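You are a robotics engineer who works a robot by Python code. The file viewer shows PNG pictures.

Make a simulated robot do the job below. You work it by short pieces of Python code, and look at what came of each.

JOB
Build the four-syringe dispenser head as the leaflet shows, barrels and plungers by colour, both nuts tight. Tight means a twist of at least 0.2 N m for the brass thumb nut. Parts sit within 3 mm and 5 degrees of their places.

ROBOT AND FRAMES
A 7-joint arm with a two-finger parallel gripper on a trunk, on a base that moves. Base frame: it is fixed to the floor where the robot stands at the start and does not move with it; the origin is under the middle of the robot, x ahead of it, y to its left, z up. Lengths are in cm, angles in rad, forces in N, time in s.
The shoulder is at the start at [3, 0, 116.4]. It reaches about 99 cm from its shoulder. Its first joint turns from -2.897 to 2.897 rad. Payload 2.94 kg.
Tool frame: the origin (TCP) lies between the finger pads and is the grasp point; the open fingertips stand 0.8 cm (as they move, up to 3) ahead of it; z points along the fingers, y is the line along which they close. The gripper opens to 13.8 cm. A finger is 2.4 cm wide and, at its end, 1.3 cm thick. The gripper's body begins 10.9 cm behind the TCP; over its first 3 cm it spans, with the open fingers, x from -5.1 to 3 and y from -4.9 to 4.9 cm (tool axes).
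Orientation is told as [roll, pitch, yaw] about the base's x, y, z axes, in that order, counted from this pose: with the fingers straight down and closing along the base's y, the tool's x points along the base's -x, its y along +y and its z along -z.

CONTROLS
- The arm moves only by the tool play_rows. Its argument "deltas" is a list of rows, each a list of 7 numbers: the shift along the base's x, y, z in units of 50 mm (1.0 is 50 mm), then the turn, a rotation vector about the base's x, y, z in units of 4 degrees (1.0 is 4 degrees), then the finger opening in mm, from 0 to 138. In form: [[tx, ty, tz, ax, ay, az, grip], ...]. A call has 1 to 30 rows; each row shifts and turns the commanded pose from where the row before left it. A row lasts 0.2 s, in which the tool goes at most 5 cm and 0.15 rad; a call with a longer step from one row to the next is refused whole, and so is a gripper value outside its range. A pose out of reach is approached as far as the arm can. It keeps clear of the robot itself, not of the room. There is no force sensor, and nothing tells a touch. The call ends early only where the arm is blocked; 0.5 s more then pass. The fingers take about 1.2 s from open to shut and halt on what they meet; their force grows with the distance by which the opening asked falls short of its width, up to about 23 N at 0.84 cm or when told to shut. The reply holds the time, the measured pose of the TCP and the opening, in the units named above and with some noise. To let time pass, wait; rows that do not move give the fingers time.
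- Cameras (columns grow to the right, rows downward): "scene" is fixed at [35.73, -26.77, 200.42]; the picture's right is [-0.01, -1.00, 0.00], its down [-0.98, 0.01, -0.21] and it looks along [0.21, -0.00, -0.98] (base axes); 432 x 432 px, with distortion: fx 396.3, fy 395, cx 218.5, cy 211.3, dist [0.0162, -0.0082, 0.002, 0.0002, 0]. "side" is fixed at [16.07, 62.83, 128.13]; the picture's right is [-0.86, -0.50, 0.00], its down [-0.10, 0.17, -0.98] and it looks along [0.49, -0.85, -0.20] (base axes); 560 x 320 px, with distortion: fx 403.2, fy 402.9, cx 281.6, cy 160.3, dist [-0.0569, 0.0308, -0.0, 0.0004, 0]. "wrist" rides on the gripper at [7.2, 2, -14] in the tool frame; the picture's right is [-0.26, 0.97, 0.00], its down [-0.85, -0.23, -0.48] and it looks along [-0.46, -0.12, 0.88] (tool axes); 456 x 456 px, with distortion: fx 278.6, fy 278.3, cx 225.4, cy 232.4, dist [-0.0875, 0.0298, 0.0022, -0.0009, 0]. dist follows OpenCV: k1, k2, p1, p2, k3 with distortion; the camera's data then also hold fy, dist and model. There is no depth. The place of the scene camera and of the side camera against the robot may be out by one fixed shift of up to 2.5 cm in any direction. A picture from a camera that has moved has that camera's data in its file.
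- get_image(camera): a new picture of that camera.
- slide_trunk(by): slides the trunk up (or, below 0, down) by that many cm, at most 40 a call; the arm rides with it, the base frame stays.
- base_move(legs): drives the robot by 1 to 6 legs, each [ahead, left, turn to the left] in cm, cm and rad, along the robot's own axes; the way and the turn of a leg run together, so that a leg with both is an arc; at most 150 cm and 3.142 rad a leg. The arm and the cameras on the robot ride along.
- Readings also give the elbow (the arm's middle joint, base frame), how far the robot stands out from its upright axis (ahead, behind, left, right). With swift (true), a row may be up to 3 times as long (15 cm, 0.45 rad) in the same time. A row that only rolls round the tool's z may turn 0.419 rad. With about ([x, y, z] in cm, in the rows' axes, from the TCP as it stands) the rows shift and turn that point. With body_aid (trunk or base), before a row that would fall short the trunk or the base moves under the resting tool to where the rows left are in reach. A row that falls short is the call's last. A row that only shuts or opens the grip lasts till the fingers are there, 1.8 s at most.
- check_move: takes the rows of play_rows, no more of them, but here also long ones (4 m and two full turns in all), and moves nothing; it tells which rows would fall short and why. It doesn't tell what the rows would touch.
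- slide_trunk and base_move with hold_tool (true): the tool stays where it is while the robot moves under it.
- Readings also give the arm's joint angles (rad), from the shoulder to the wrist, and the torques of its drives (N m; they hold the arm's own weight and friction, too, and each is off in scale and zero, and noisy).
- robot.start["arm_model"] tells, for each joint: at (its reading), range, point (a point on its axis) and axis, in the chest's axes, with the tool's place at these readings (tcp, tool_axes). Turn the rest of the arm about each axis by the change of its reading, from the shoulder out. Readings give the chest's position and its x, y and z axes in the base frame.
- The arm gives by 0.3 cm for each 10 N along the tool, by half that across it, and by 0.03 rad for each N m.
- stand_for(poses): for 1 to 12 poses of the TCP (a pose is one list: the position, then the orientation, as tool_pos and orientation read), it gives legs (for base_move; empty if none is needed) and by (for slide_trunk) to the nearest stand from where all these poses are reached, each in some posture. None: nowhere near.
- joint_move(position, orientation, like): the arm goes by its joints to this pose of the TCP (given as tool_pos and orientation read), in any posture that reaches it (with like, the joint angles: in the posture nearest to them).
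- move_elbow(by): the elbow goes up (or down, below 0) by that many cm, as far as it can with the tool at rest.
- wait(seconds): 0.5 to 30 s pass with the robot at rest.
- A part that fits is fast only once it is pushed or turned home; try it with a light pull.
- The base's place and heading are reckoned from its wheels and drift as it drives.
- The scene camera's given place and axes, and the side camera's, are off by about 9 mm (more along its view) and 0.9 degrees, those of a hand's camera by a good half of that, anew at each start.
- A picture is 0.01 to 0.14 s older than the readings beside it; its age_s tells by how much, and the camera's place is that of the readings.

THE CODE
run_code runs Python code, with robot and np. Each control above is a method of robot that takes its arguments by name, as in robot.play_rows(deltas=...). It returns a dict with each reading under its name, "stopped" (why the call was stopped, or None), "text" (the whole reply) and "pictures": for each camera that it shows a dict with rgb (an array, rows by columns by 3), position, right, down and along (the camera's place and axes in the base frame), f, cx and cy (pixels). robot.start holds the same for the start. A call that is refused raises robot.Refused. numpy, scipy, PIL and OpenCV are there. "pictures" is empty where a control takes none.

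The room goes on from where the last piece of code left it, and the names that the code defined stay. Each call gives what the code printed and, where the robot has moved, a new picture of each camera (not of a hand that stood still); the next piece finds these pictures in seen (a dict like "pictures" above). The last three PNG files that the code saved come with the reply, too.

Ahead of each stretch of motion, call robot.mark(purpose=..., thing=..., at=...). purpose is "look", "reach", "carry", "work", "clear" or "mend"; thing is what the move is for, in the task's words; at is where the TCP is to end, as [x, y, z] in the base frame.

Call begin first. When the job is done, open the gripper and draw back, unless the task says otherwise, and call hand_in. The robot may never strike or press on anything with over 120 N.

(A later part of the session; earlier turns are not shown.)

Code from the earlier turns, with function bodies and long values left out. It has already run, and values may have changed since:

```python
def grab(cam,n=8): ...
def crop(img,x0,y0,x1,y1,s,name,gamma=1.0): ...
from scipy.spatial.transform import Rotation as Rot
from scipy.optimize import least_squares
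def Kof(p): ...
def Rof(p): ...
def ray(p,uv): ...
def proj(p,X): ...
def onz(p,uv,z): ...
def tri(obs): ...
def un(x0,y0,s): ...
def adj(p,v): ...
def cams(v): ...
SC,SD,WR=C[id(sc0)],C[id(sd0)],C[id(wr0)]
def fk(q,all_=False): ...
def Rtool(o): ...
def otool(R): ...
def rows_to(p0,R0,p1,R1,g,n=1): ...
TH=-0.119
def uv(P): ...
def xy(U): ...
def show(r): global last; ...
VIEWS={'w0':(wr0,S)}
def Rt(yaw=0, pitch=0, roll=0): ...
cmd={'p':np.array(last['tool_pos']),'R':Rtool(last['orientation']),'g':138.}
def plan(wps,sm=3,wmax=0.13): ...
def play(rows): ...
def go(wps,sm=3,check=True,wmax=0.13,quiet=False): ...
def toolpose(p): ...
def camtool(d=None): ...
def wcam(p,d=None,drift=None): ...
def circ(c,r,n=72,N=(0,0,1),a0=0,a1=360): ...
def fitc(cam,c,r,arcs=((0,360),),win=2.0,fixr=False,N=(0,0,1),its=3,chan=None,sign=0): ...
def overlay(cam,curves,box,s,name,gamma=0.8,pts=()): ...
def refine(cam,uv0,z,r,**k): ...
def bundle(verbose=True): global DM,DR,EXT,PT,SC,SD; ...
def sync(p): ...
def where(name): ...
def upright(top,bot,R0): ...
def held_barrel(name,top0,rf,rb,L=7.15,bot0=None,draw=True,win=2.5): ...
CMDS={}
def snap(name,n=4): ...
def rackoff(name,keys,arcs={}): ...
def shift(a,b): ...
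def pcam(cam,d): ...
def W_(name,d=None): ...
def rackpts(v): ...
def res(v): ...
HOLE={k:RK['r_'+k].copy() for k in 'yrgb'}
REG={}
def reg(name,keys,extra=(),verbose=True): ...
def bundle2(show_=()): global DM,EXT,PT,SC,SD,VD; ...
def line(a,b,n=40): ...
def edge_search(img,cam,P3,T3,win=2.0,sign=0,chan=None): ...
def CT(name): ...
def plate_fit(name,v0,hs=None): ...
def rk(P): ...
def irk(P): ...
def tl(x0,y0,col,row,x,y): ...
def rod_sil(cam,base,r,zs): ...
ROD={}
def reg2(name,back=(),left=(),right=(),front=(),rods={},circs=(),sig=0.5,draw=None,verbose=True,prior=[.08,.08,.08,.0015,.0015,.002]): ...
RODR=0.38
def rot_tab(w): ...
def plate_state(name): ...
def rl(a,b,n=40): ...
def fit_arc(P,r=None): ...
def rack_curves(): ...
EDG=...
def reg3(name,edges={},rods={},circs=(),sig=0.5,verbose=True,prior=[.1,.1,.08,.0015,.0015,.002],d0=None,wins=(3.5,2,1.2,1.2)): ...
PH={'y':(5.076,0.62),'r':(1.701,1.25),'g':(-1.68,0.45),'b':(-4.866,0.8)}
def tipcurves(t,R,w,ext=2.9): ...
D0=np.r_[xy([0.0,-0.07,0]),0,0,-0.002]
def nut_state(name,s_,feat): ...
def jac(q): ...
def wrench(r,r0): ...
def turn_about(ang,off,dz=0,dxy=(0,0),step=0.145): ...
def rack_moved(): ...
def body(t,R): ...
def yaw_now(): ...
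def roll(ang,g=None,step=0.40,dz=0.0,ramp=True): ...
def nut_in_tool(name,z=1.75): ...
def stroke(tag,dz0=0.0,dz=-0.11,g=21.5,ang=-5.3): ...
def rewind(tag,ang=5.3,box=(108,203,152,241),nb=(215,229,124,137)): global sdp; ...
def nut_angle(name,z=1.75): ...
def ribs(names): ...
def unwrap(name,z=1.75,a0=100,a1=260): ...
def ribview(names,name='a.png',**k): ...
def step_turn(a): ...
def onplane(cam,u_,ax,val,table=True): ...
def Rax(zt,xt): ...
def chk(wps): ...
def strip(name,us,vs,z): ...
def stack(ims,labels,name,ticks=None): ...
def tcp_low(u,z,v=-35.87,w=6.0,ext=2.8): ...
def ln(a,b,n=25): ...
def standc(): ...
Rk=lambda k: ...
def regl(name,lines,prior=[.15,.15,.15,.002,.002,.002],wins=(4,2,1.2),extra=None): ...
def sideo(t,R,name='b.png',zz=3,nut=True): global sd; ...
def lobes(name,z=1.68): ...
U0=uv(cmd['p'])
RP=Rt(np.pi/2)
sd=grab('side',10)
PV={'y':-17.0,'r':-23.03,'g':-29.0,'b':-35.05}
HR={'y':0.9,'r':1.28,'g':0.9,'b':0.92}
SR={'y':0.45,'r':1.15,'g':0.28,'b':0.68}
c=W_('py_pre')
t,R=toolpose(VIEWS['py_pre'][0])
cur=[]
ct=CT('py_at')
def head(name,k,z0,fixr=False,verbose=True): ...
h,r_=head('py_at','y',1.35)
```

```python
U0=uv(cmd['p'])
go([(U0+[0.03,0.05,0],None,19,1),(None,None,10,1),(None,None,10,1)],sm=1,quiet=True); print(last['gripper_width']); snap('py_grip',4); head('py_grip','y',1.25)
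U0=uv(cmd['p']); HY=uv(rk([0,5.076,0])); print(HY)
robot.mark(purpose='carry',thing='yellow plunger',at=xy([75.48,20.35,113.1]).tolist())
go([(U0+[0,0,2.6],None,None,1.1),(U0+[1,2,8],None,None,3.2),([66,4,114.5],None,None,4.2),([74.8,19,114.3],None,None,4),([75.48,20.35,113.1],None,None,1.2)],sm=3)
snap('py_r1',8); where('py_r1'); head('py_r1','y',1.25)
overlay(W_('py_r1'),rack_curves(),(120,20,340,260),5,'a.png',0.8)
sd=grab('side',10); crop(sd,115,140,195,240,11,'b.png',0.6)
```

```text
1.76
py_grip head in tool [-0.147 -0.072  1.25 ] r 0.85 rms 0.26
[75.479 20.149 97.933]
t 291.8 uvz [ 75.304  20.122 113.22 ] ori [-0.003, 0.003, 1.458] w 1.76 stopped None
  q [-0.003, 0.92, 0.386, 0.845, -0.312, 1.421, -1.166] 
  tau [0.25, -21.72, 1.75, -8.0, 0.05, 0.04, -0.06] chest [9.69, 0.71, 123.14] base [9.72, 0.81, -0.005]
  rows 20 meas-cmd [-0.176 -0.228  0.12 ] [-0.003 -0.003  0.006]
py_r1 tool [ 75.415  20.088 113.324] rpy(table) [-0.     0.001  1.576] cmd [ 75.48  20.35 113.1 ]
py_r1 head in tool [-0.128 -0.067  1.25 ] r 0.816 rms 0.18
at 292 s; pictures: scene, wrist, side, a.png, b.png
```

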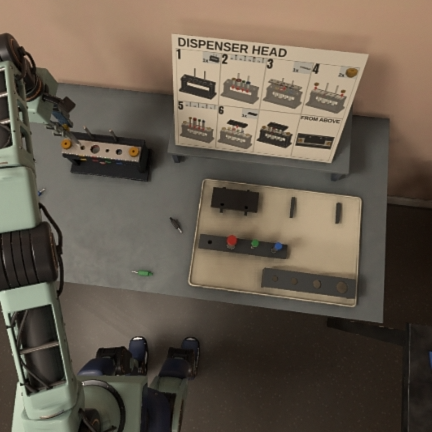

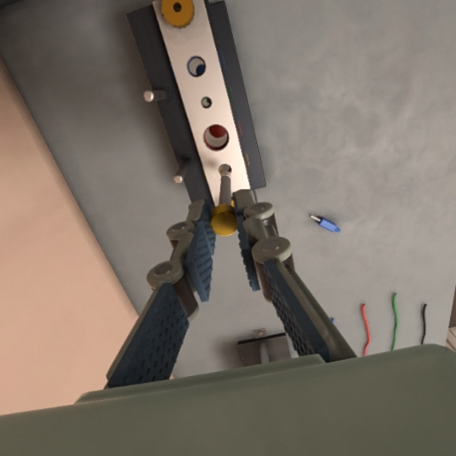

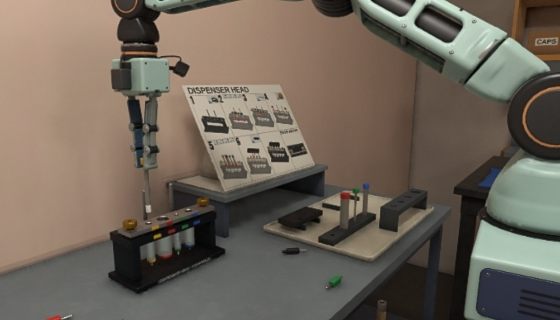

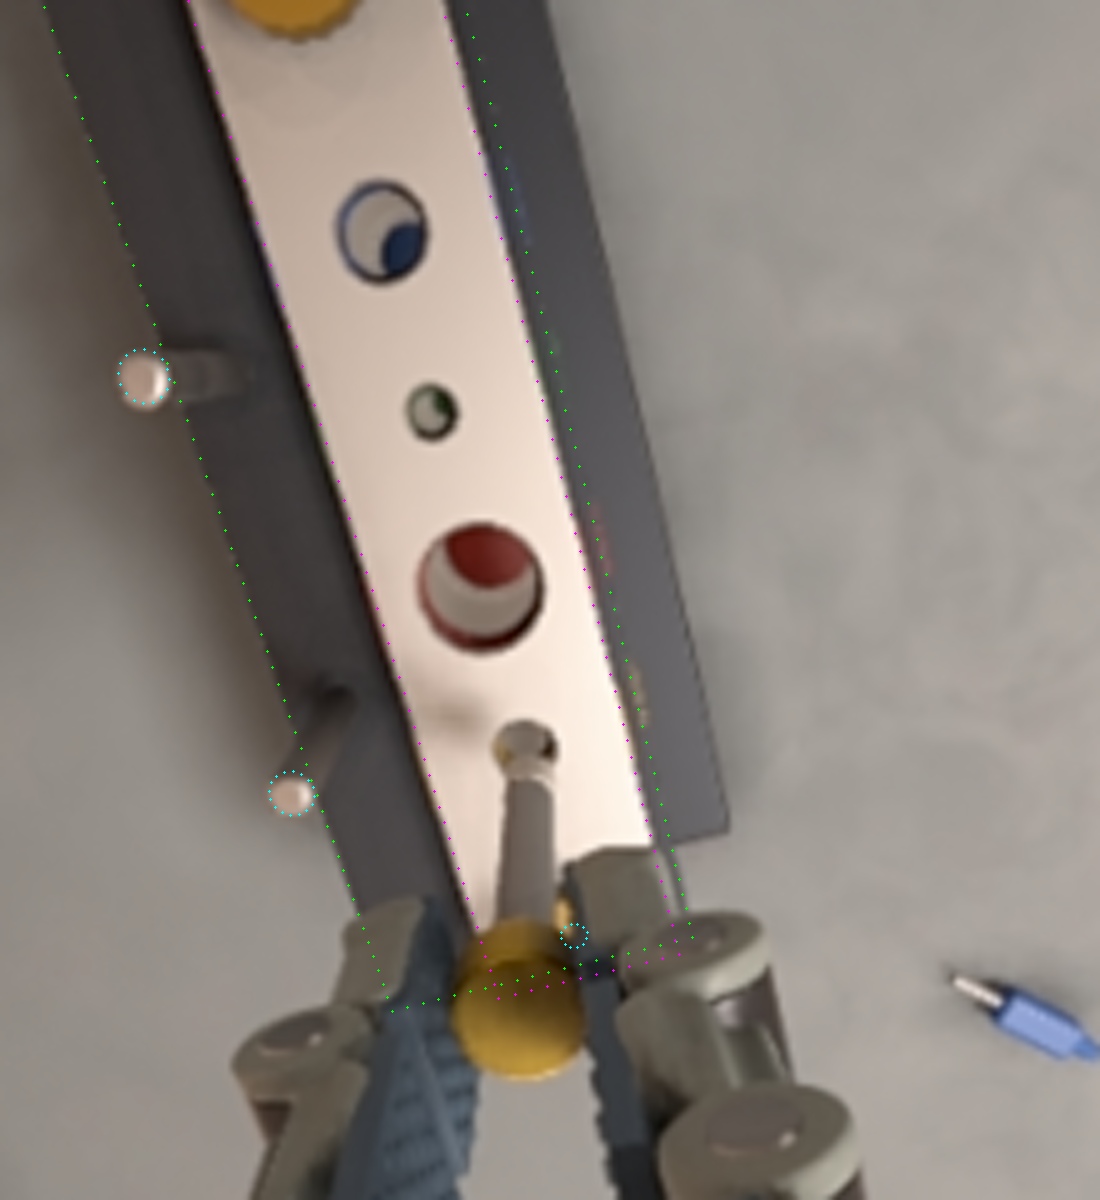

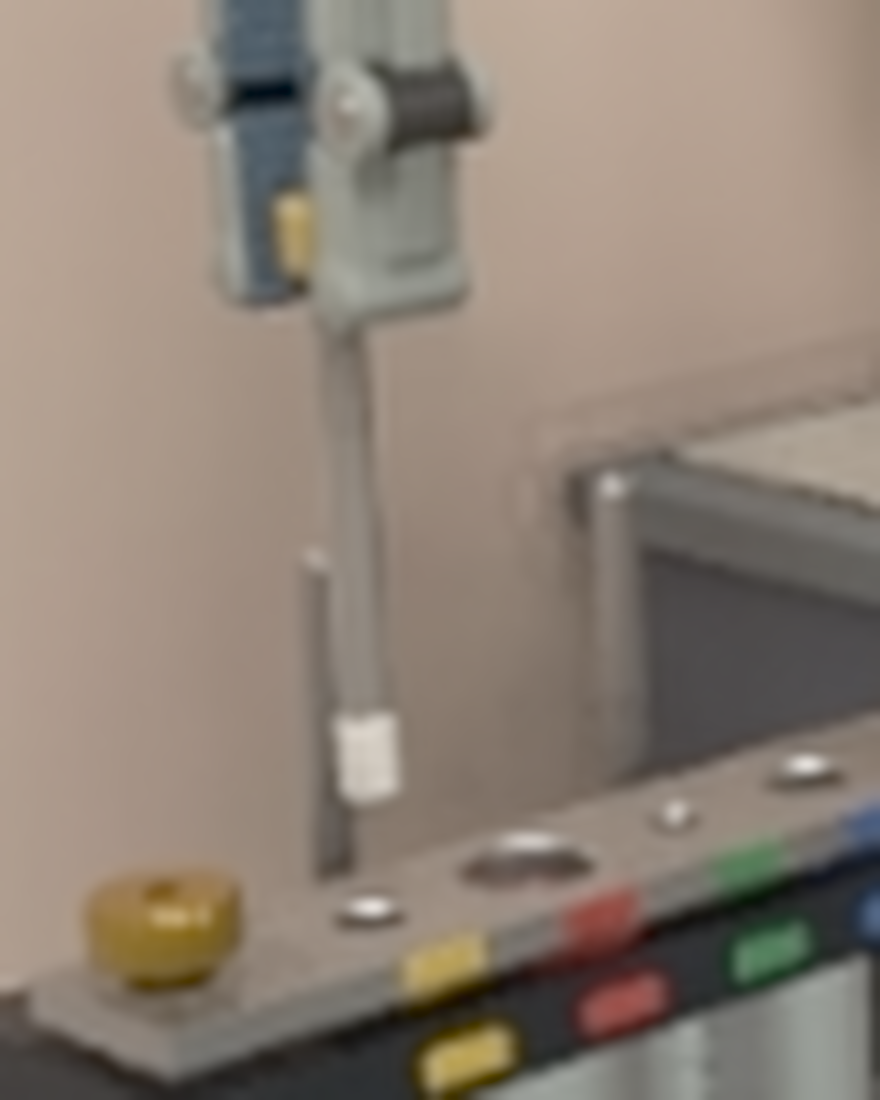

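```python
print(PH,HOLE,ROD,RODR); print({k:(EDG[k][0](0),EDG[k][1]) for k in EDG})
PF={'edges':{'pb':[(-8,8)],'pf':[(-8,7)],'back':[(-8,-4.5),(-2,2)]},'circs':[('rod1',rk([3.57,3.376,7.0]),0.38,((0,360),)),('rod2',rk([3.57,-3.376,7.0]),0.38,((0,360),))]}
c,t2,R2=reg3('py_r1',**PF)
cur=[LASTP]
for k,rr in (('b',0.85),('g',0.5),('r',1.3),('y',0.65)):
    p=irk(HOLE[k]) if np.shape(HOLE[k])==(3,) else np.array([0,HOLE[k],0.]); p[2]=1.33
    h,r_,e,_=fitc(c,rk(p),rr,win=2,arcs=((0,360),) if k!='y' else ((160,380),)); print(k,irk(h),round(r_,3),round(e,2)); cur.append(circ(h,r_,24))
overlay(c,cur,(185,90,265,245),8,'a.png',0.9); crop(c,205,150,247,215,18,'b.png',1.0)
```

```text
{'y': (5.076, 0.62), 'r': (1.701, 1.25), 'g': (-1.68, 0.45), 'b': (-4.866, 0.8)} {'y': array([77.338, 11.045, 97.933]), 'r': array([76.948,  7.693, 97.933]), 'g': array([76.557,  4.335, 97.933]), 'b': array([76.189,  1.17 , 97.933])} {'rod1': array([80.689,  8.946, 97.933]), 'rod2': array([79.908,  2.24 , 97.933])} 0.38
{'back': ([4.797, 0, 0], [0, 1, 0]), 'front': ([-2.475, 0, 0], [0, 1, 0]), 'left': ([0, 10.74, 0], [1, 0, 0]), 'right': ([0, -10.76, 0], [1, 0, 0]), 'pb': ([2.08, 0, 1.3], [0, 1, 0]), 'pf': ([-2.08, 0, 1.3], [0, 1, 0]), 'pl': ([0, 10.48, 1.3], [1, 0, 0]), 'pr': ([0, -10.48, 1.3], [1, 0, 0])}
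py_r1 reg [ 0.012 -0.077 -0.278] [0.    0.    0.002] true [ 75.427  20.011 113.046] true-cmd [-0.053 -0.339 -0.054] rpy [-0.     0.001  1.578]
    {'rod2': (24, -0.26, 0.26), 'rod1': (16, -0.22, 0.29), 'pf': (60, -0.1, 0.1), 'pb': (64, 0.09, 0.09), 'back': (30, -0.02, 0.1)}
b [-0.021 -4.805  1.33 ] 0.838 0.1
g [-0.003 -1.676  1.33 ] 0.5 0.1
r [-0.007  1.673  1.33 ] 1.26 0.1
y [0.002 5.025 1.33 ] 0.666 0.1
at 292 s; pictures: a.png, b.png
```

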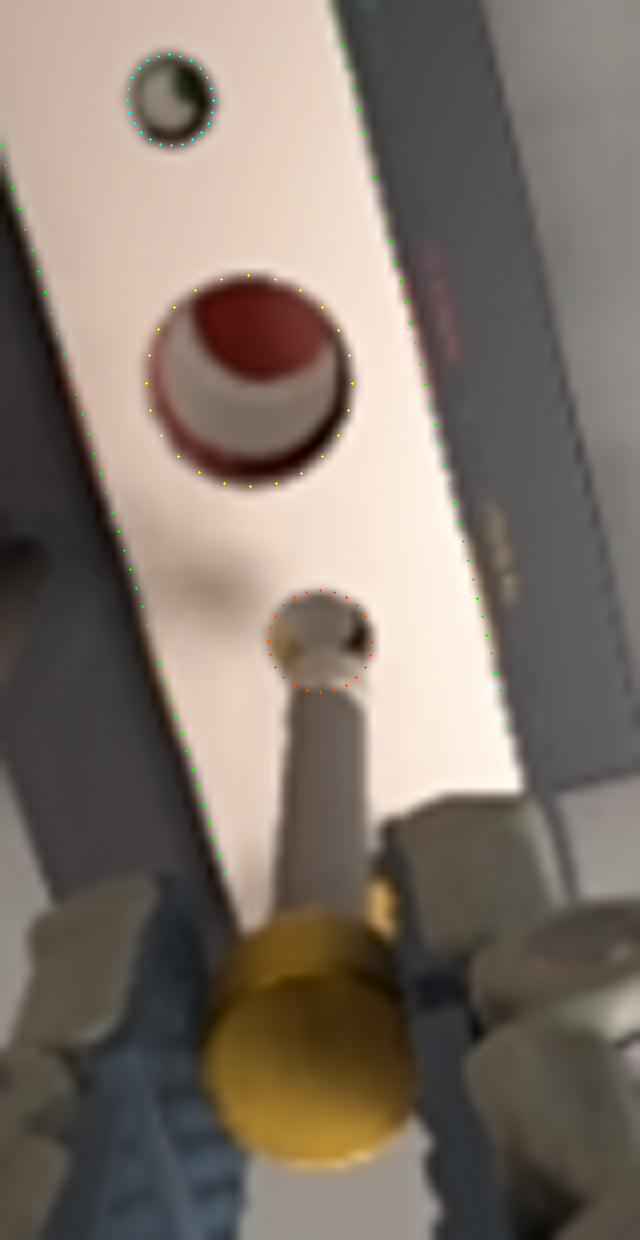

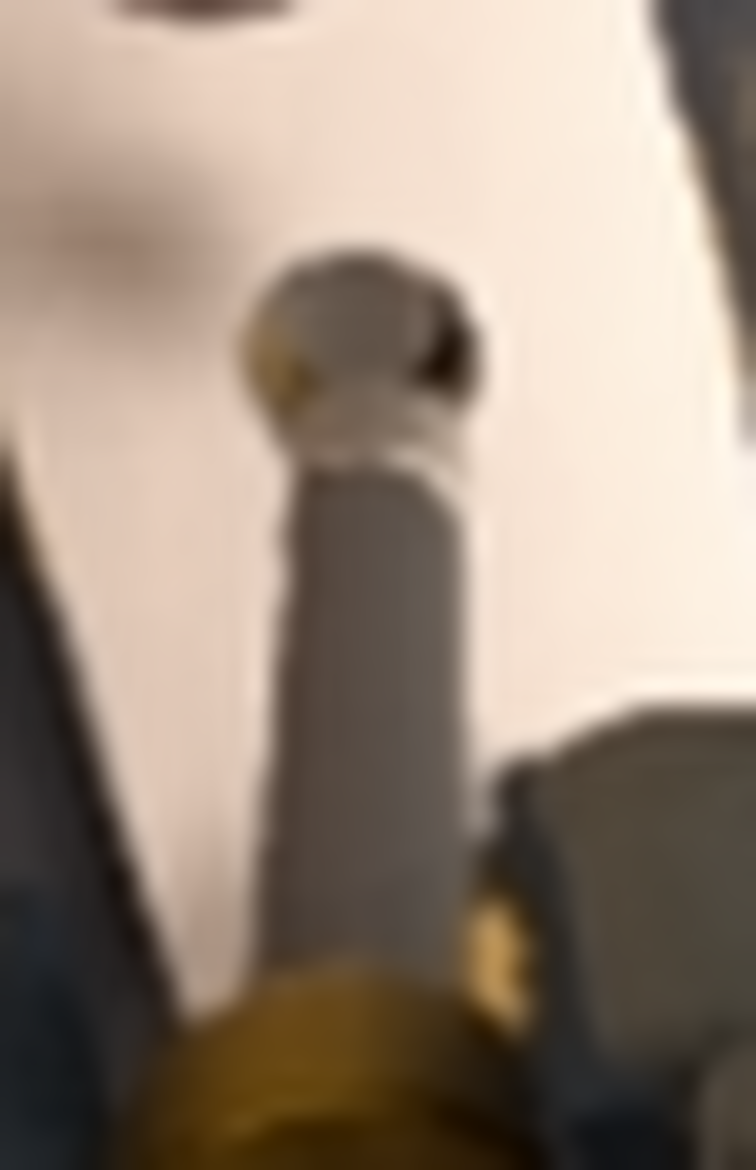

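```python
PHR={'y':0.67,'r':1.27,'g':0.5,'b':0.845}
def reg4(name,holes='ybgr',rods=('rod1','rod2'),arcs={},verbose=True,nuts=()):
    c0=W_(name); d=D0.copy(); dp=D0.copy(); pr=[.15,.15,.2,.0015,.0015,.003]
    F=[(k,rk([0,PH[k][0],1.33]),PHR[k]) for k in holes]+[(k,rk([3.57,3.376*(1 if k=='rod1' else -1),6.95]),0.38) for k in rods]+[('nut%d'%i,rk([0,s_,2.73]),0.33) for i,s_ in enumerate(nuts)]
    for w_ in (3,1.5):
        c=pcam(c0,d); P=[];Q=[];N_=[]
        for k,p,r_ in F:
            q=proj(c,p)[0]
            if np.any(q<12) or np.any(q>444): continue
            h,rr,e,E_=fitc(c,p,r_,win=w_,arcs=arcs.get(k,((0,360),)),fixr=k in arcs)
            P.append(p); Q.append(proj(c,h)[0]); N_.append((k,round(rr,2)))
        P=np.array(P); Q=np.array(Q); wt=np.array([0.4 if k.startswith('rod') else 0.15 for k,_ in N_])[:,None]
        s=least_squares(lambda d:np.r_[((proj(pcam(c0,d),P)-Q)/wt).ravel(),(d-dp)/pr],d,loss='soft_l1'); d=s.x
    t,R=toolpose(VIEWS[name][0]); t2=t+d[:3]; R2=Rot.from_rotvec(d[3:]).as_matrix()@R; c=pcam(c0,d); REG[name]=(c,t2,R2)
    if verbose: print(name,'reg',uv(d[:3]),d[3:].round(4),'true',uv(t2),'true-cmd',uv(t2-CMDS[name][0]),'rpy',otool(Rot.from_euler('z',-TH).as_matrix()@R2).round(4),'\n   ',[(k,r_,*(proj(c,p)[0]-q).round(2).tolist()) for (k,r_),p,q in zip(N_,P,Q)])
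    return REG[name]
c,t2,R2=reg4('py_r1',arcs={'y':((165,375),)})
def sil(cam,A,B,r,ss):
    """silhouette points of a cylinder A->B (camera's frame), at fractions ss; tangents"""
    a=(B-A)/np.linalg.norm(B-A); P=[]
    for sg in (1,-1):
        for s_ in ss:
            p=A+(B-A)*s_; d=p-np.array(cam['position']); d=d-a*(d@a); D_=np.linalg.norm(d); d/=D_; n=np.cross(a,d); k=r/D_
            P.append(p+r*(sg*n*np.sqrt(1-k*k)-d*k))
    return np.array(P),np.tile(a,(len(P),1))
sd=dict(SD,f32=grab('side',12)['f32']); f_=un(115,140,11)
def zon(px,p):
    o,d=ray(sd,px); s_=((p-o)[:2]@d[:2])/(d[:2]@d[:2]); q=o+d*s_; return q[2], float(np.cross(np.r_[d[:2],0]/np.linalg.norm(d[:2]),p-o)[2])
ax=t2+R2@[-0.08,-0.05,0]
print('bottom near edge',zon(f_(368,803),ax),'junction near edge',zon(f_(367,714),ax),'head bottom',zon(f_(298,277),ax),'head top',zon(f_(298,197),ax),'plate hole',zon(f_(371,911),rk([0,5.076,0])))
overlay(sd,[tipcurves(t2,R2,1.76),circ(t2+R2@[-0.08,-0.05,11.8],0.5,16),circ(t2+R2@[-0.08,-0.05,10.3],0.5,16),circ(rk([0,5.076,1.33]),0.67,16),circ(t2+R2@[-0.08,-0.05,1.3],0.9,16)],(125,150,170,232),14,'b.png',0.7)
ct=CT('py_r1'); overlay(ct,[sil(ct,np.array([-0.1,-0.05,1.3]),np.array([-0.1,-0.05,10.3]),0.43,np.linspace(0.3,1,12))[0],circ(np.array([-0.1,-0.05,10.3]),0.43,24),circ(np.array([-0.1,-0.05,11.8]),0.5,24)],(205,150,247,215),18,'a.png',1.0)
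```

```text
py_r1 reg [-0.018 -0.088  0.009] [-0.001 -0.     0.003] true [ 75.397  20.    113.333] true-cmd [-0.083 -0.35   0.233] rpy [-0.001  0.001  1.579] 
    [('y', 0.67, 0.03, -0.04), ('b', np.float64(0.85), -0.22, -0.14), ('g', np.float64(0.51), 0.03, 0.08), ('r', np.float64(1.27), -0.03, 0.07), ('rod1', np.float64(0.33), 0.36, -0.02), ('rod2', np.float64(0.37), 0.96, 0.05)]
bottom near edge (np.float64(101.36292576061308), 0.03877091196715554) junction near edge (np.float64(103.00268622807434), 0.12303899234713356) head bottom (np.float64(110.93585764641202), -0.5459028859491468) head top (np.float64(112.33639702335559), -0.4608699255303179) plate hole (np.float64(99.35522984370343), 0.040020642601589884)
at 292 s; pictures: b.png, a.png
```

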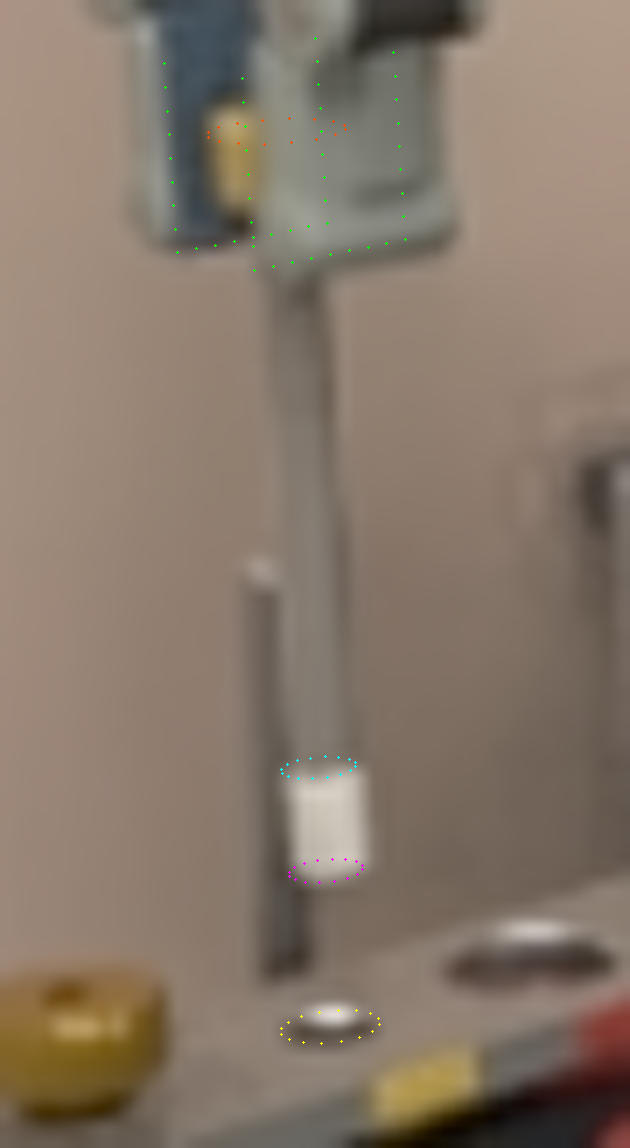

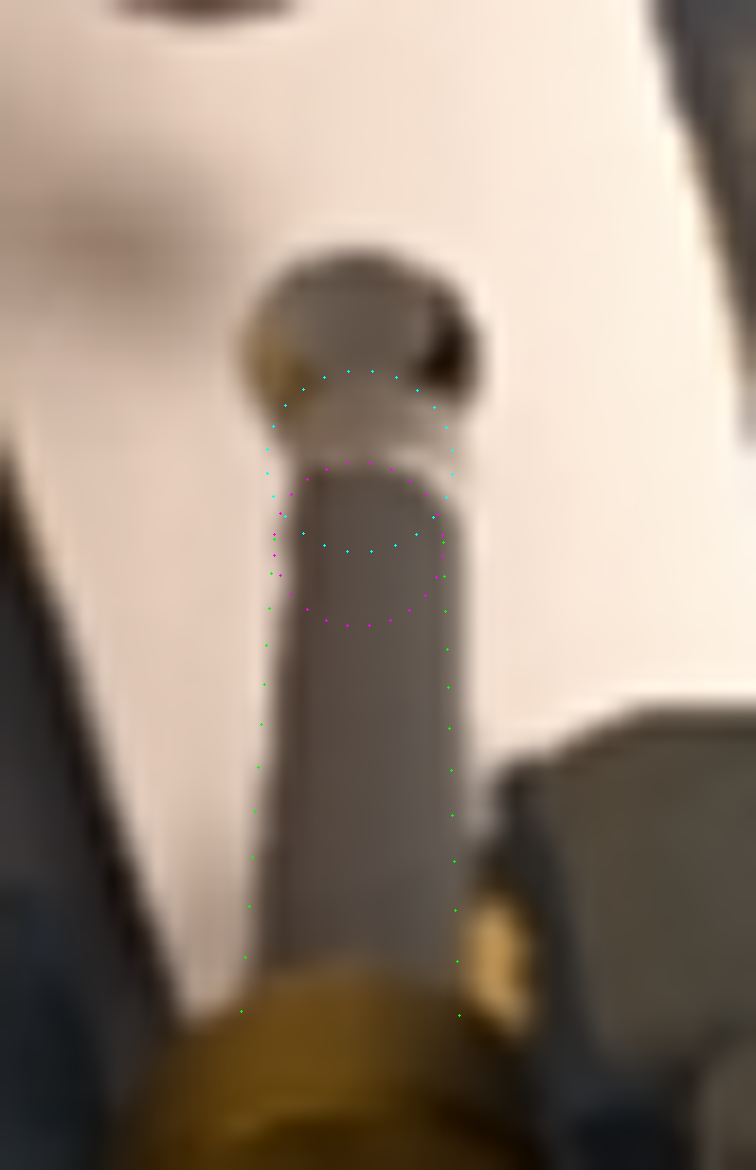

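```python
SR={'y':0.44,'r':1.15,'g':0.28,'b':0.66}
def plunger(name,k,z0,s0=0.5,verbose=True,wins=(3,1.5,1.2),B0=None,Lj=9.05,arc=(-40,70)):
    ct=CT(name); A,_=head(name,k,z0,verbose=False); B=A+[0,0,Lj] if B0 is None else np.array(B0,float); r_=SR[k]
    def model(B,r_):
        P,T=sil(ct,A,B,r_,np.linspace(s0,0.93,16)); e1=np.array([np.cos(TH),np.sin(TH),0]); C=circ(B,r_,12,a0=arc[0],a1=arc[1]); Tc=np.cross([0,0,1.],C-B)/r_
        return np.vstack([P,C]),np.vstack([T,Tc])
    for w_ in wins:
        P,T=model(B,r_); E_,n,ok=edge_search(ct['f32'],ct,P,T,win=w_)
        s=least_squares(lambda v:np.sum((proj(ct,model(np.array([v[0],v[1],B[2]]),v[2])[0])-E_)*n,1)[ok],[B[0],B[1],r_],loss='soft_l1',f_scale=0.2); B=np.array([s.x[0],s.x[1],B[2]]); r_=s.x[2]
    tip=A+(B-A)*10.55/Lj
    if verbose: print(name,'top',A,'junction',B,'r',round(r_,3),'rms',np.median(np.abs(s.fun)).round(2),'n',ok.sum(),'tip',tip)
    globals()['PLC']=[model(B,r_)[0],circ(tip,r_+0.08,24),circ(A,HR[k],24)]
    return A,tip
A,tip=plunger('py_r1','y',1.25); overlay(CT('py_r1'),PLC,(205,150,247,240),13,'a.png',1.0)
def pl_err(name,k,A,tip):
    c,t2,R2=REG[name]; e=irk(t2+R2@tip)-[0,PH[k][0],1.33]; a=irk(t2+R2@A)-[0,PH[k][0],1.33]; print('tip vs hole',e,'top vs hole',a); return e,a
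e,a=pl_err('py_r1','y',A,tip)
print('side: lateral of tip',zon(f_(369,790),t2+R2@tip))
```

```text
py_r1 top [-0.128 -0.067  1.25 ] junction [-0.154  0.021 10.3  ] r 0.452 rms 0.1 n 39 tip [-0.158  0.036 11.8  ]
tip vs hole [-0.111 -0.006  2.269] top vs hole [-0.016 -0.022 12.819]
side: lateral of tip (np.float64(101.63324324524763), 0.07802838948718005)
at 292 s; pictures: a.png
```

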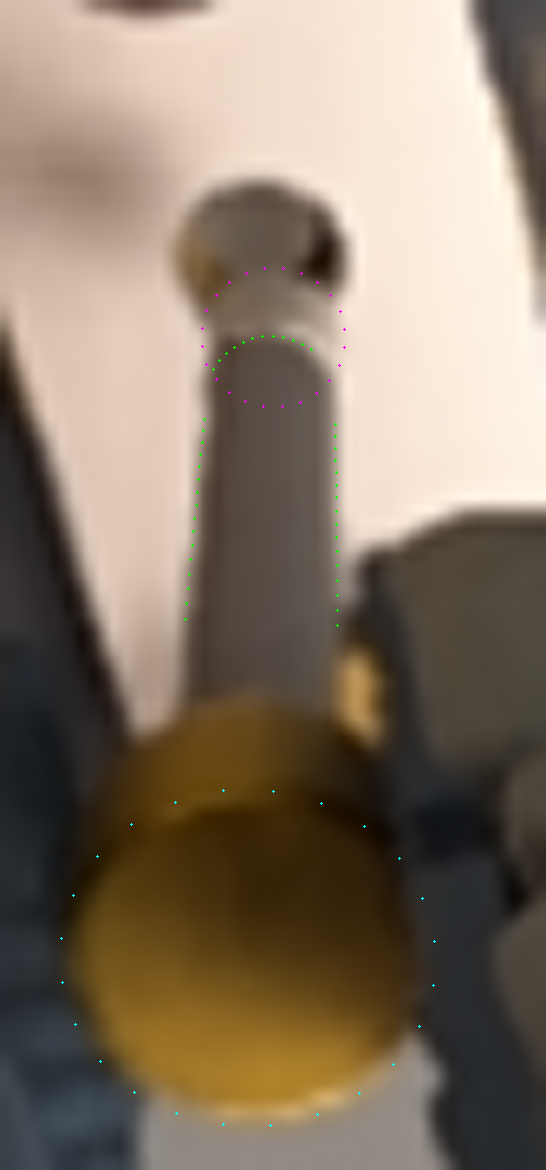

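```python
def adjust(e,a,dz,v=0.6,kt=0.7,g=None):
    """e: tip error, a: top error (rack frame); straighten and centre while going down"""
    lean=(e-a)[:2]/10.55*kt; w=np.array([-lean[1],lean[0],0.]); Rn=rot_tab(w)@cmd['R']; dt=np.cross(w,[0,0,-11.8])[:2]
    U=uv(cmd['p'])+np.r_[-e[:2]-dt,dz]; print('to',U,'turn',w.round(4)); return go([(U,Rn,g,v)],sm=2)
robot.mark(purpose='carry',thing='yellow plunger',at=xy([75.52,20.35,111.25]).tolist())
adjust(e,a,-1.85); snap('py_r2',8); r_free=last
c,t2,R2=reg4('py_r2',holes='bgr'); A,tip=plunger('py_r2','y',1.25); e,a=pl_err('py_r2','y',A,tip)
def plview(name,k,A,tip,box=(200,140,252,240)):
    global sd
    c,t2,R2=REG[name]; overlay(c,[C@R2.T+t2 for C in PLC]+[circ(rk([0,PH[k][0],1.33]),PHR[k],24)],box,11,'a.png',1.0)
    sd=dict(SD,f32=grab('side',10)['f32']); u_=proj(sd,rk([0,PH[k][0],1.33]))[0].astype(int)
    overlay(sd,[circ(t2+R2@tip,SR[k]+0.08,16),circ(t2+R2@(tip-[0,0,1.5]),SR[k]+0.08,16),circ(rk([0,PH[k][0],1.33]),PHR[k],16),circ(t2+R2@A,HR[k],16)],(u_[0]-22,u_[1]-62,u_[0]+22,u_[1]+40),11,'b.png',0.7)
plview('py_r2','y',A,tip)
```

```text
to [ 75.517  20.369 111.25 ] turn [-0.001 -0.006  0.   ]
t 293.1 uvz [ 75.361  20.149 111.43 ] ori [-0.008, 0.004, 1.458] w 1.76 stopped None
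  q [0.003, 0.922, 0.382, 0.895, -0.314, 1.361, -1.159] 
  tau [0.34, -22.04, 2.16, -7.7, 0.08, -0.05, 0.0] chest [9.73, 0.71, 123.14] base [9.72, 0.8, -0.005]
  rows 5 meas-cmd [-0.156 -0.219  0.18 ] [-0.003 -0.001  0.006]
py_r2 reg [ 0.101 -0.188 -0.032] [-0.    -0.001  0.   ] true [ 75.542  19.979 111.484] true-cmd [ 0.026 -0.389  0.234] rpy [-0.009  0.002  1.576] 
    [('b', np.float64(0.85), -0.4, -0.12), ('g', np.float64(0.51), 0.05, 0.16), ('r', np.float64(1.27), -0.03, 0.04), ('rod1', np.float64(0.32), 0.51, -0.17), ('rod2', np.float64(0.35), 0.9, -0.2)]
py_r2 top [-0.127 -0.068  1.25 ] junction [-0.145  0.019 10.3  ] r 0.449 rms 0.11 n 43 tip [-0.149  0.034 11.8  ]
tip vs hole [ 0.139 -0.043  0.42 ] top vs hole [ 0.142 -0.045 10.971]
at 293 s; pictures: scene, wrist, side, a.png, b.png
```

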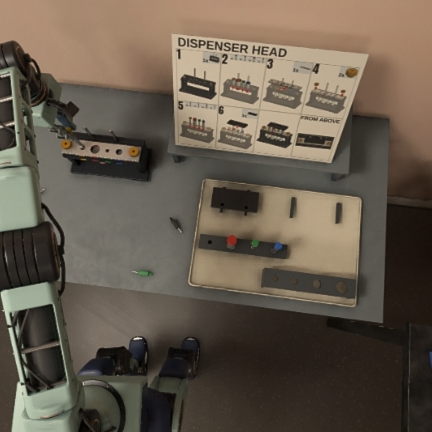

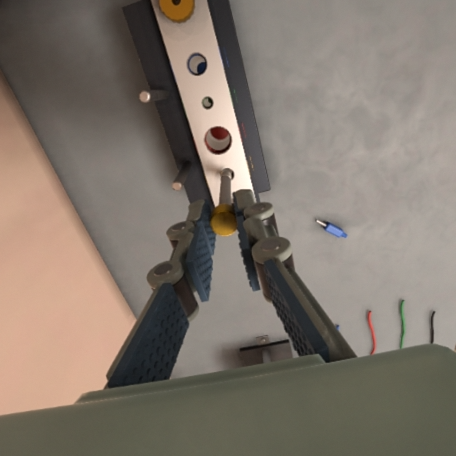

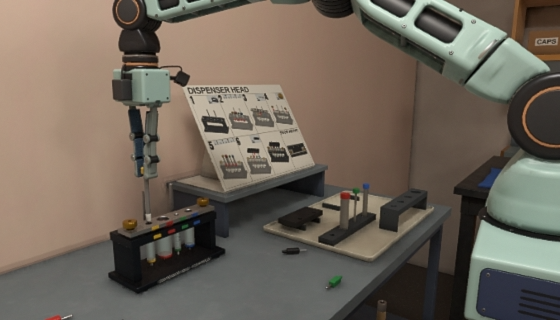

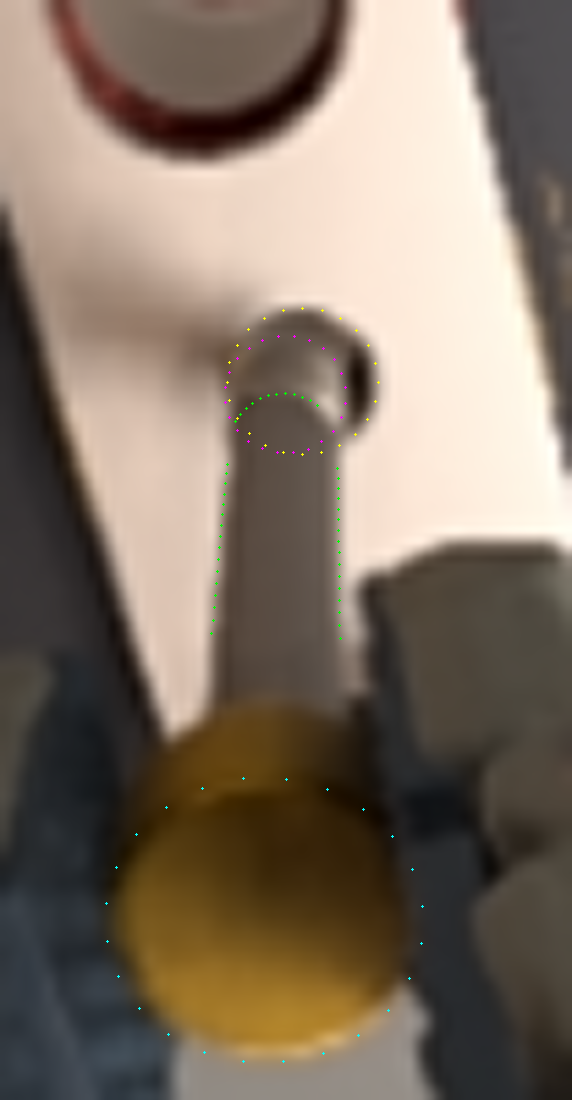

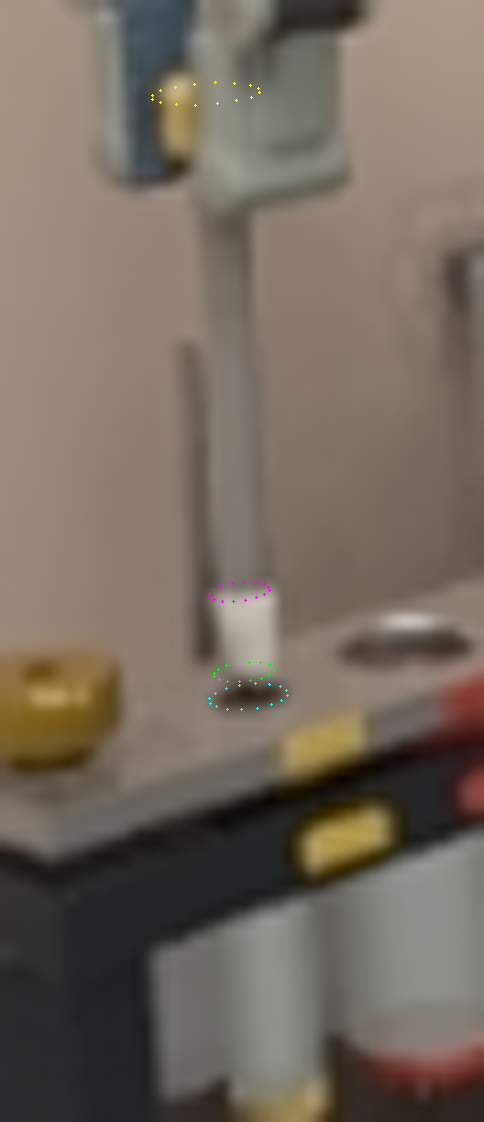

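```python
U0=uv(cmd['p']); U1=U0+[-0.11,0.06,-0.2]
robot.mark(purpose='carry',thing='yellow plunger',at=xy(U1+[0,0,-0.5]).tolist())
go([(U1,None,None,0.25),(U1+[0,0,-0.5],None,None,0.25)],sm=1); snap('py_r3',8); print(wrench(last,r_free))
c,t2,R2=reg4('py_r3',holes='bgr'); A,tip=plunger('py_r3','y',1.25); e,a=pl_err('py_r3','y',A,tip); plview('py_r3','y',A,tip)
```

```text
t 293.9 uvz [ 75.299  19.991 110.78 ] ori [-0.01, 0.003, 1.456] w 1.76 stopped None
  q [0.005, 0.923, 0.38, 0.913, -0.316, 1.344, -1.155] 
  tau [-0.41, -21.06, 1.94, -8.05, -0.01, 0.13, -0.09] chest [9.7, 0.71, 123.14] base [9.72, 0.8, -0.005]
  rows 3 meas-cmd [-0.107 -0.438  0.23 ] [-0.002 -0.003  0.004]
(array([-0.4,  0. , -0.4]), array([-0.101, -0.001,  0.093]))
py_r3 reg [ 0.042 -0.104  0.068] [-0.001 -0.001  0.001] true [ 75.463  19.99  110.883] true-cmd [ 0.056 -0.438  0.333] rpy [-0.01   0.002  1.578] 
    [('b', np.float64(0.85), -0.26, -0.1), ('g', np.float64(0.5), 0.08, 0.11), ('r', np.float64(1.28), -0.06, -0.02), ('rod1', np.float64(0.33), 0.5, 0.25), ('rod2', np.float64(0.37), 1.19, -0.13)]
py_r3 top [-0.128 -0.068  1.25 ] junction [-0.162  0.019 10.3  ] r 0.448 rms 0.09 n 42 tip [-0.167  0.033 11.8  ]
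tip vs hole [ 0.066 -0.019 -0.18 ] top vs hole [ 0.062 -0.033 10.37 ]
at 294 s; pictures: scene, wrist, side, a.png, b.png
```

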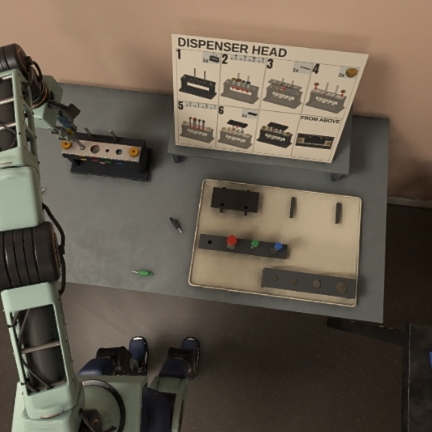

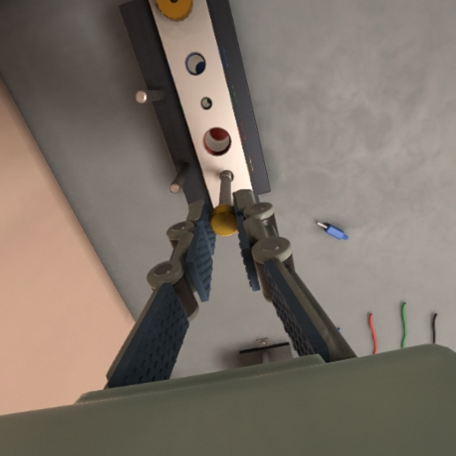

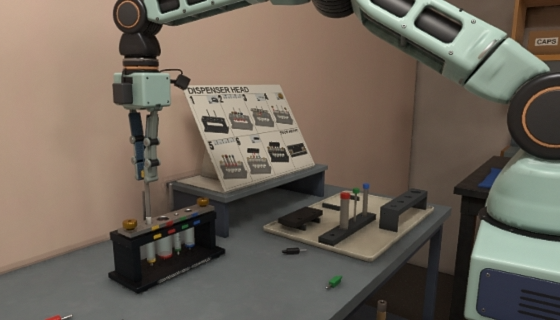

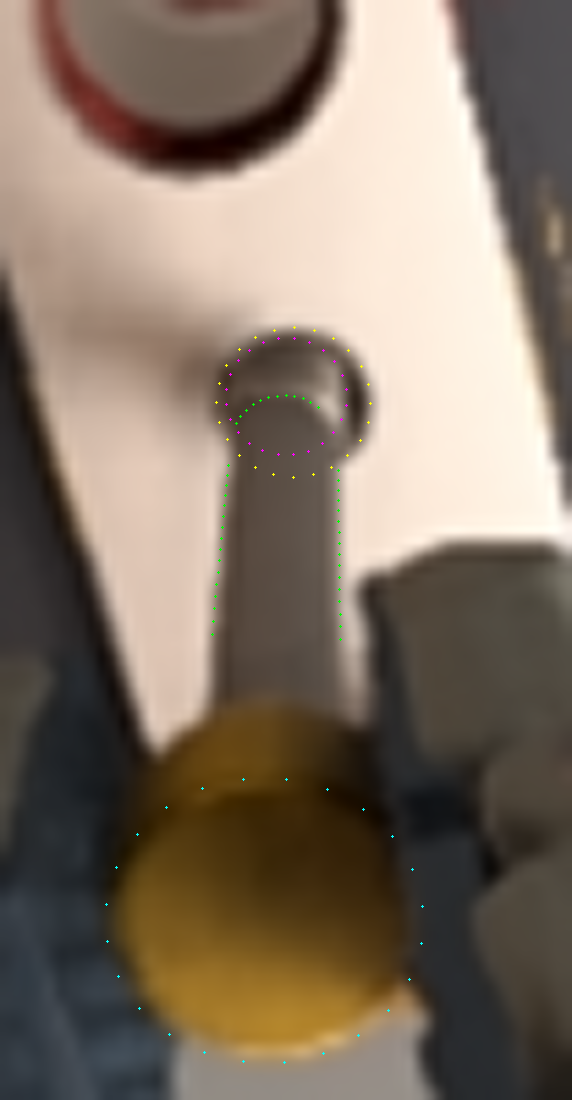

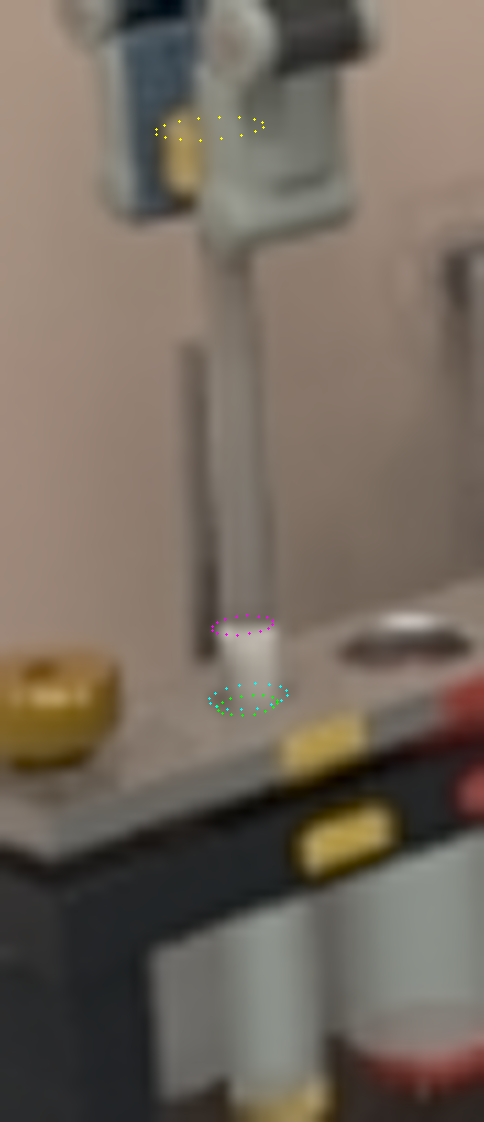

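```python
U1=uv(cmd['p'])+[-0.05,0.03,0]
robot.mark(purpose='work',thing='yellow plunger: push it into its barrel',at=xy(U1+[0,0,-5.4]).tolist())
go([(U1+[0,0,-0.4],None,None,0.3),(U1+[0,0,-1.3],None,None,0.3)],sm=1); snap('py_r4',5); F=wrench(last,r_free)[0]; print(F); head('py_r4','y',1.25)
c,t2,R2=reg4('py_r4',holes='bgr'); A,tip=plunger('py_r4','y',1.25,s0=0.5); e,a=pl_err('py_r4','y',A,tip); plview('py_r4','y',A,tip)
for nm,px in (('ring y',(415,655)),('ring r',(520,620)),('nozzle y',(412,685))): print(nm,zon(un(100,180,8)(*px),rk([0,5.076 if nm[-1]=='y' else 1.7,0]))[0]-97.933)
```

```text
t 295.3 uvz [ 75.048  20.243 109.49 ] ori [-0.015, 0.003, 1.458] w 1.76 stopped None
  q [0.007, 0.923, 0.379, 0.951, -0.318, 1.302, -1.147] 
  tau [0.5, -21.65, 2.45, -7.28, 0.22, 0.35, 0.0] chest [9.72, 0.7, 123.14] base [9.73, 0.8, -0.005]
  rows 5 meas-cmd [-0.309 -0.216  0.24 ] [-0.003 -0.008  0.006]
[-1.5 -0.3 -0. ]
py_r4 head in tool [-0.051 -0.06   1.25 ] r 0.883 rms 0.16
py_r4 reg [ 0.034 -0.159  0.076] [-0.    -0.001  0.001] true [ 75.334  20.068 109.518] true-cmd [-0.023 -0.391  0.268] rpy [-0.014  0.001  1.577] 
    [('b', np.float64(0.84), -0.38, -0.24), ('g', np.float64(0.5), 0.04, 0.1), ('r', np.float64(1.27), -0.02, 0.11), ('rod1', np.float64(0.31), 0.74, -0.25), ('rod2', np.float64(0.36), 0.97, -0.03)]
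py_r4 top [-0.051 -0.06   1.25 ] junction [ 0.115  0.061 10.3  ] r 0.449 rms 0.09 n 35 tip [ 0.143  0.081 11.8  ]
tip vs hole [-0.064 -0.236 -1.545] top vs hole [-0.069 -0.031  9.006]
ring y -6.856474849252123
ring r -7.120785859218643
nozzle y -7.652656892280291
at 295 s; pictures: scene, wrist, side, a.png, b.png
```

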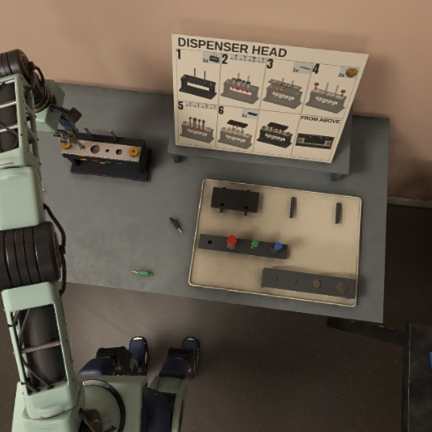

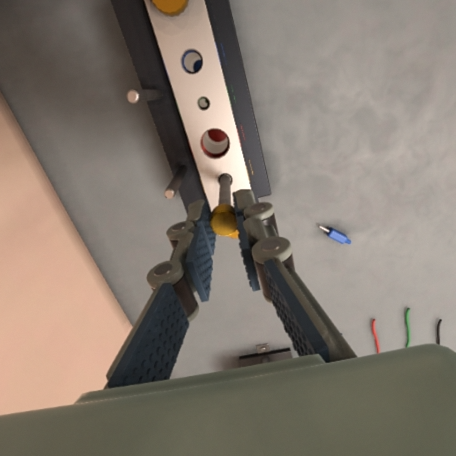

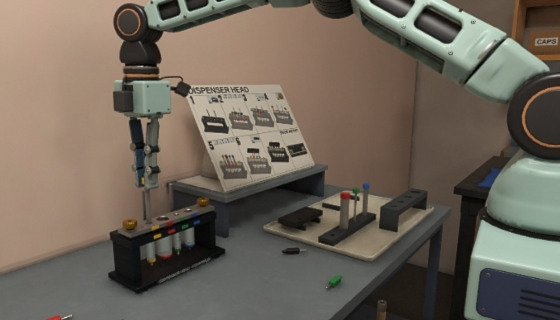

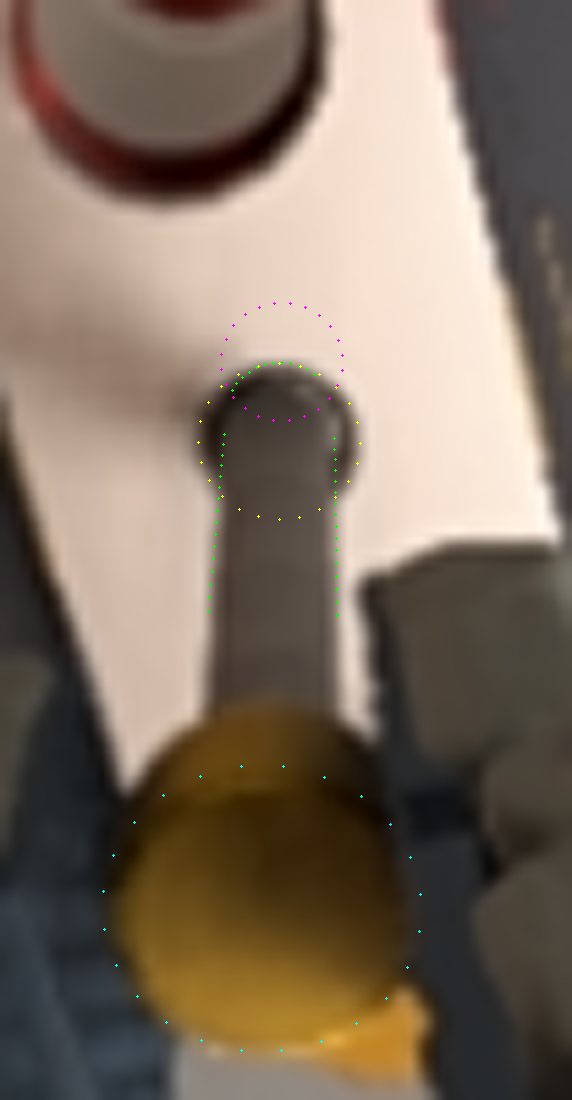

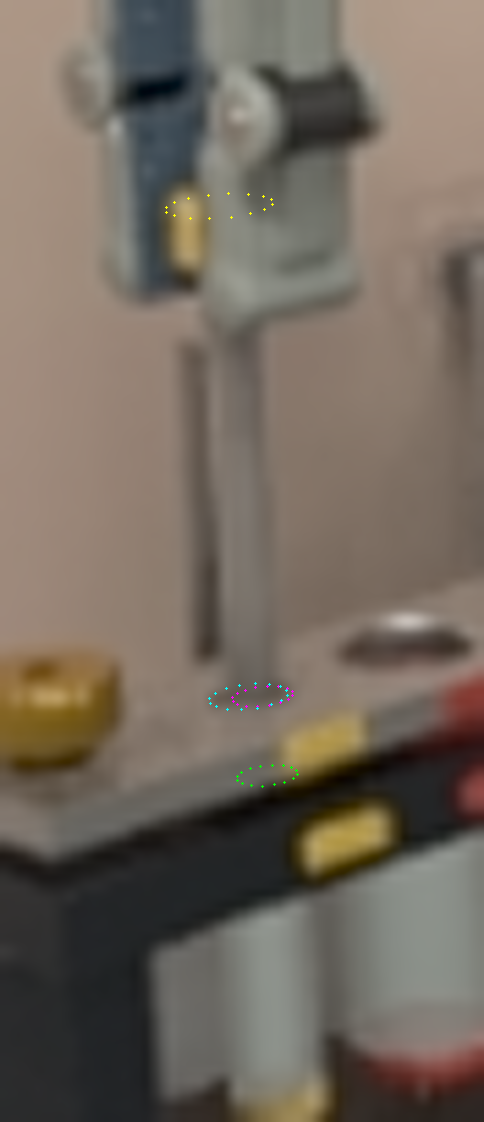

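```python
robot.mark(purpose='work',thing='yellow plunger: push it into its barrel',at=xy(uv(cmd['p'])+[0.05,0,-4.4]).tolist())
turn_about(0.35,np.array([-0.1,-0.03,6.0]),dz=-4.4,dxy=(0.05,0),step=0.06); snap('py_r5',5); print(wrench(last,r_free)); head('py_r5','y',1.25); where('py_r5')
crop(W_('py_r5'),100,60,340,300,4.5,'a.png',0.9); sd=grab('side',10); crop(sd,115,165,195,275,10,'b.png',0.6)
```

```text
t 297.2 uvz [ 75.326  20.276 105.07 ] ori [-0.01, 0.008, 1.807] w 1.76 stopped None
  q [0.049, 0.984, 0.464, 0.993, -0.415, 1.234, -1.445] 
  tau [-0.13, -21.35, 2.62, -7.84, 0.02, -0.21, -0.04] chest [9.65, 0.77, 123.27] base [9.72, 0.8, -0.005]
  meas-cmd [-0.117 -0.165  0.22 ] [-0.006 -0.005  0.005]
(array([ 0.5,  0.6, -0.7]), array([-0.071, -0.012,  0.045]))
py_r5 head in tool [-0.135 -0.066  1.25 ] r 0.858 rms 0.25
py_r5 tool [ 75.267  20.228 105.166] rpy(table) [-0.007  0.008  1.926] cmd [ 75.443  20.441 104.85 ]
at 297 s; pictures: scene, wrist, side, a.png, b.png
```

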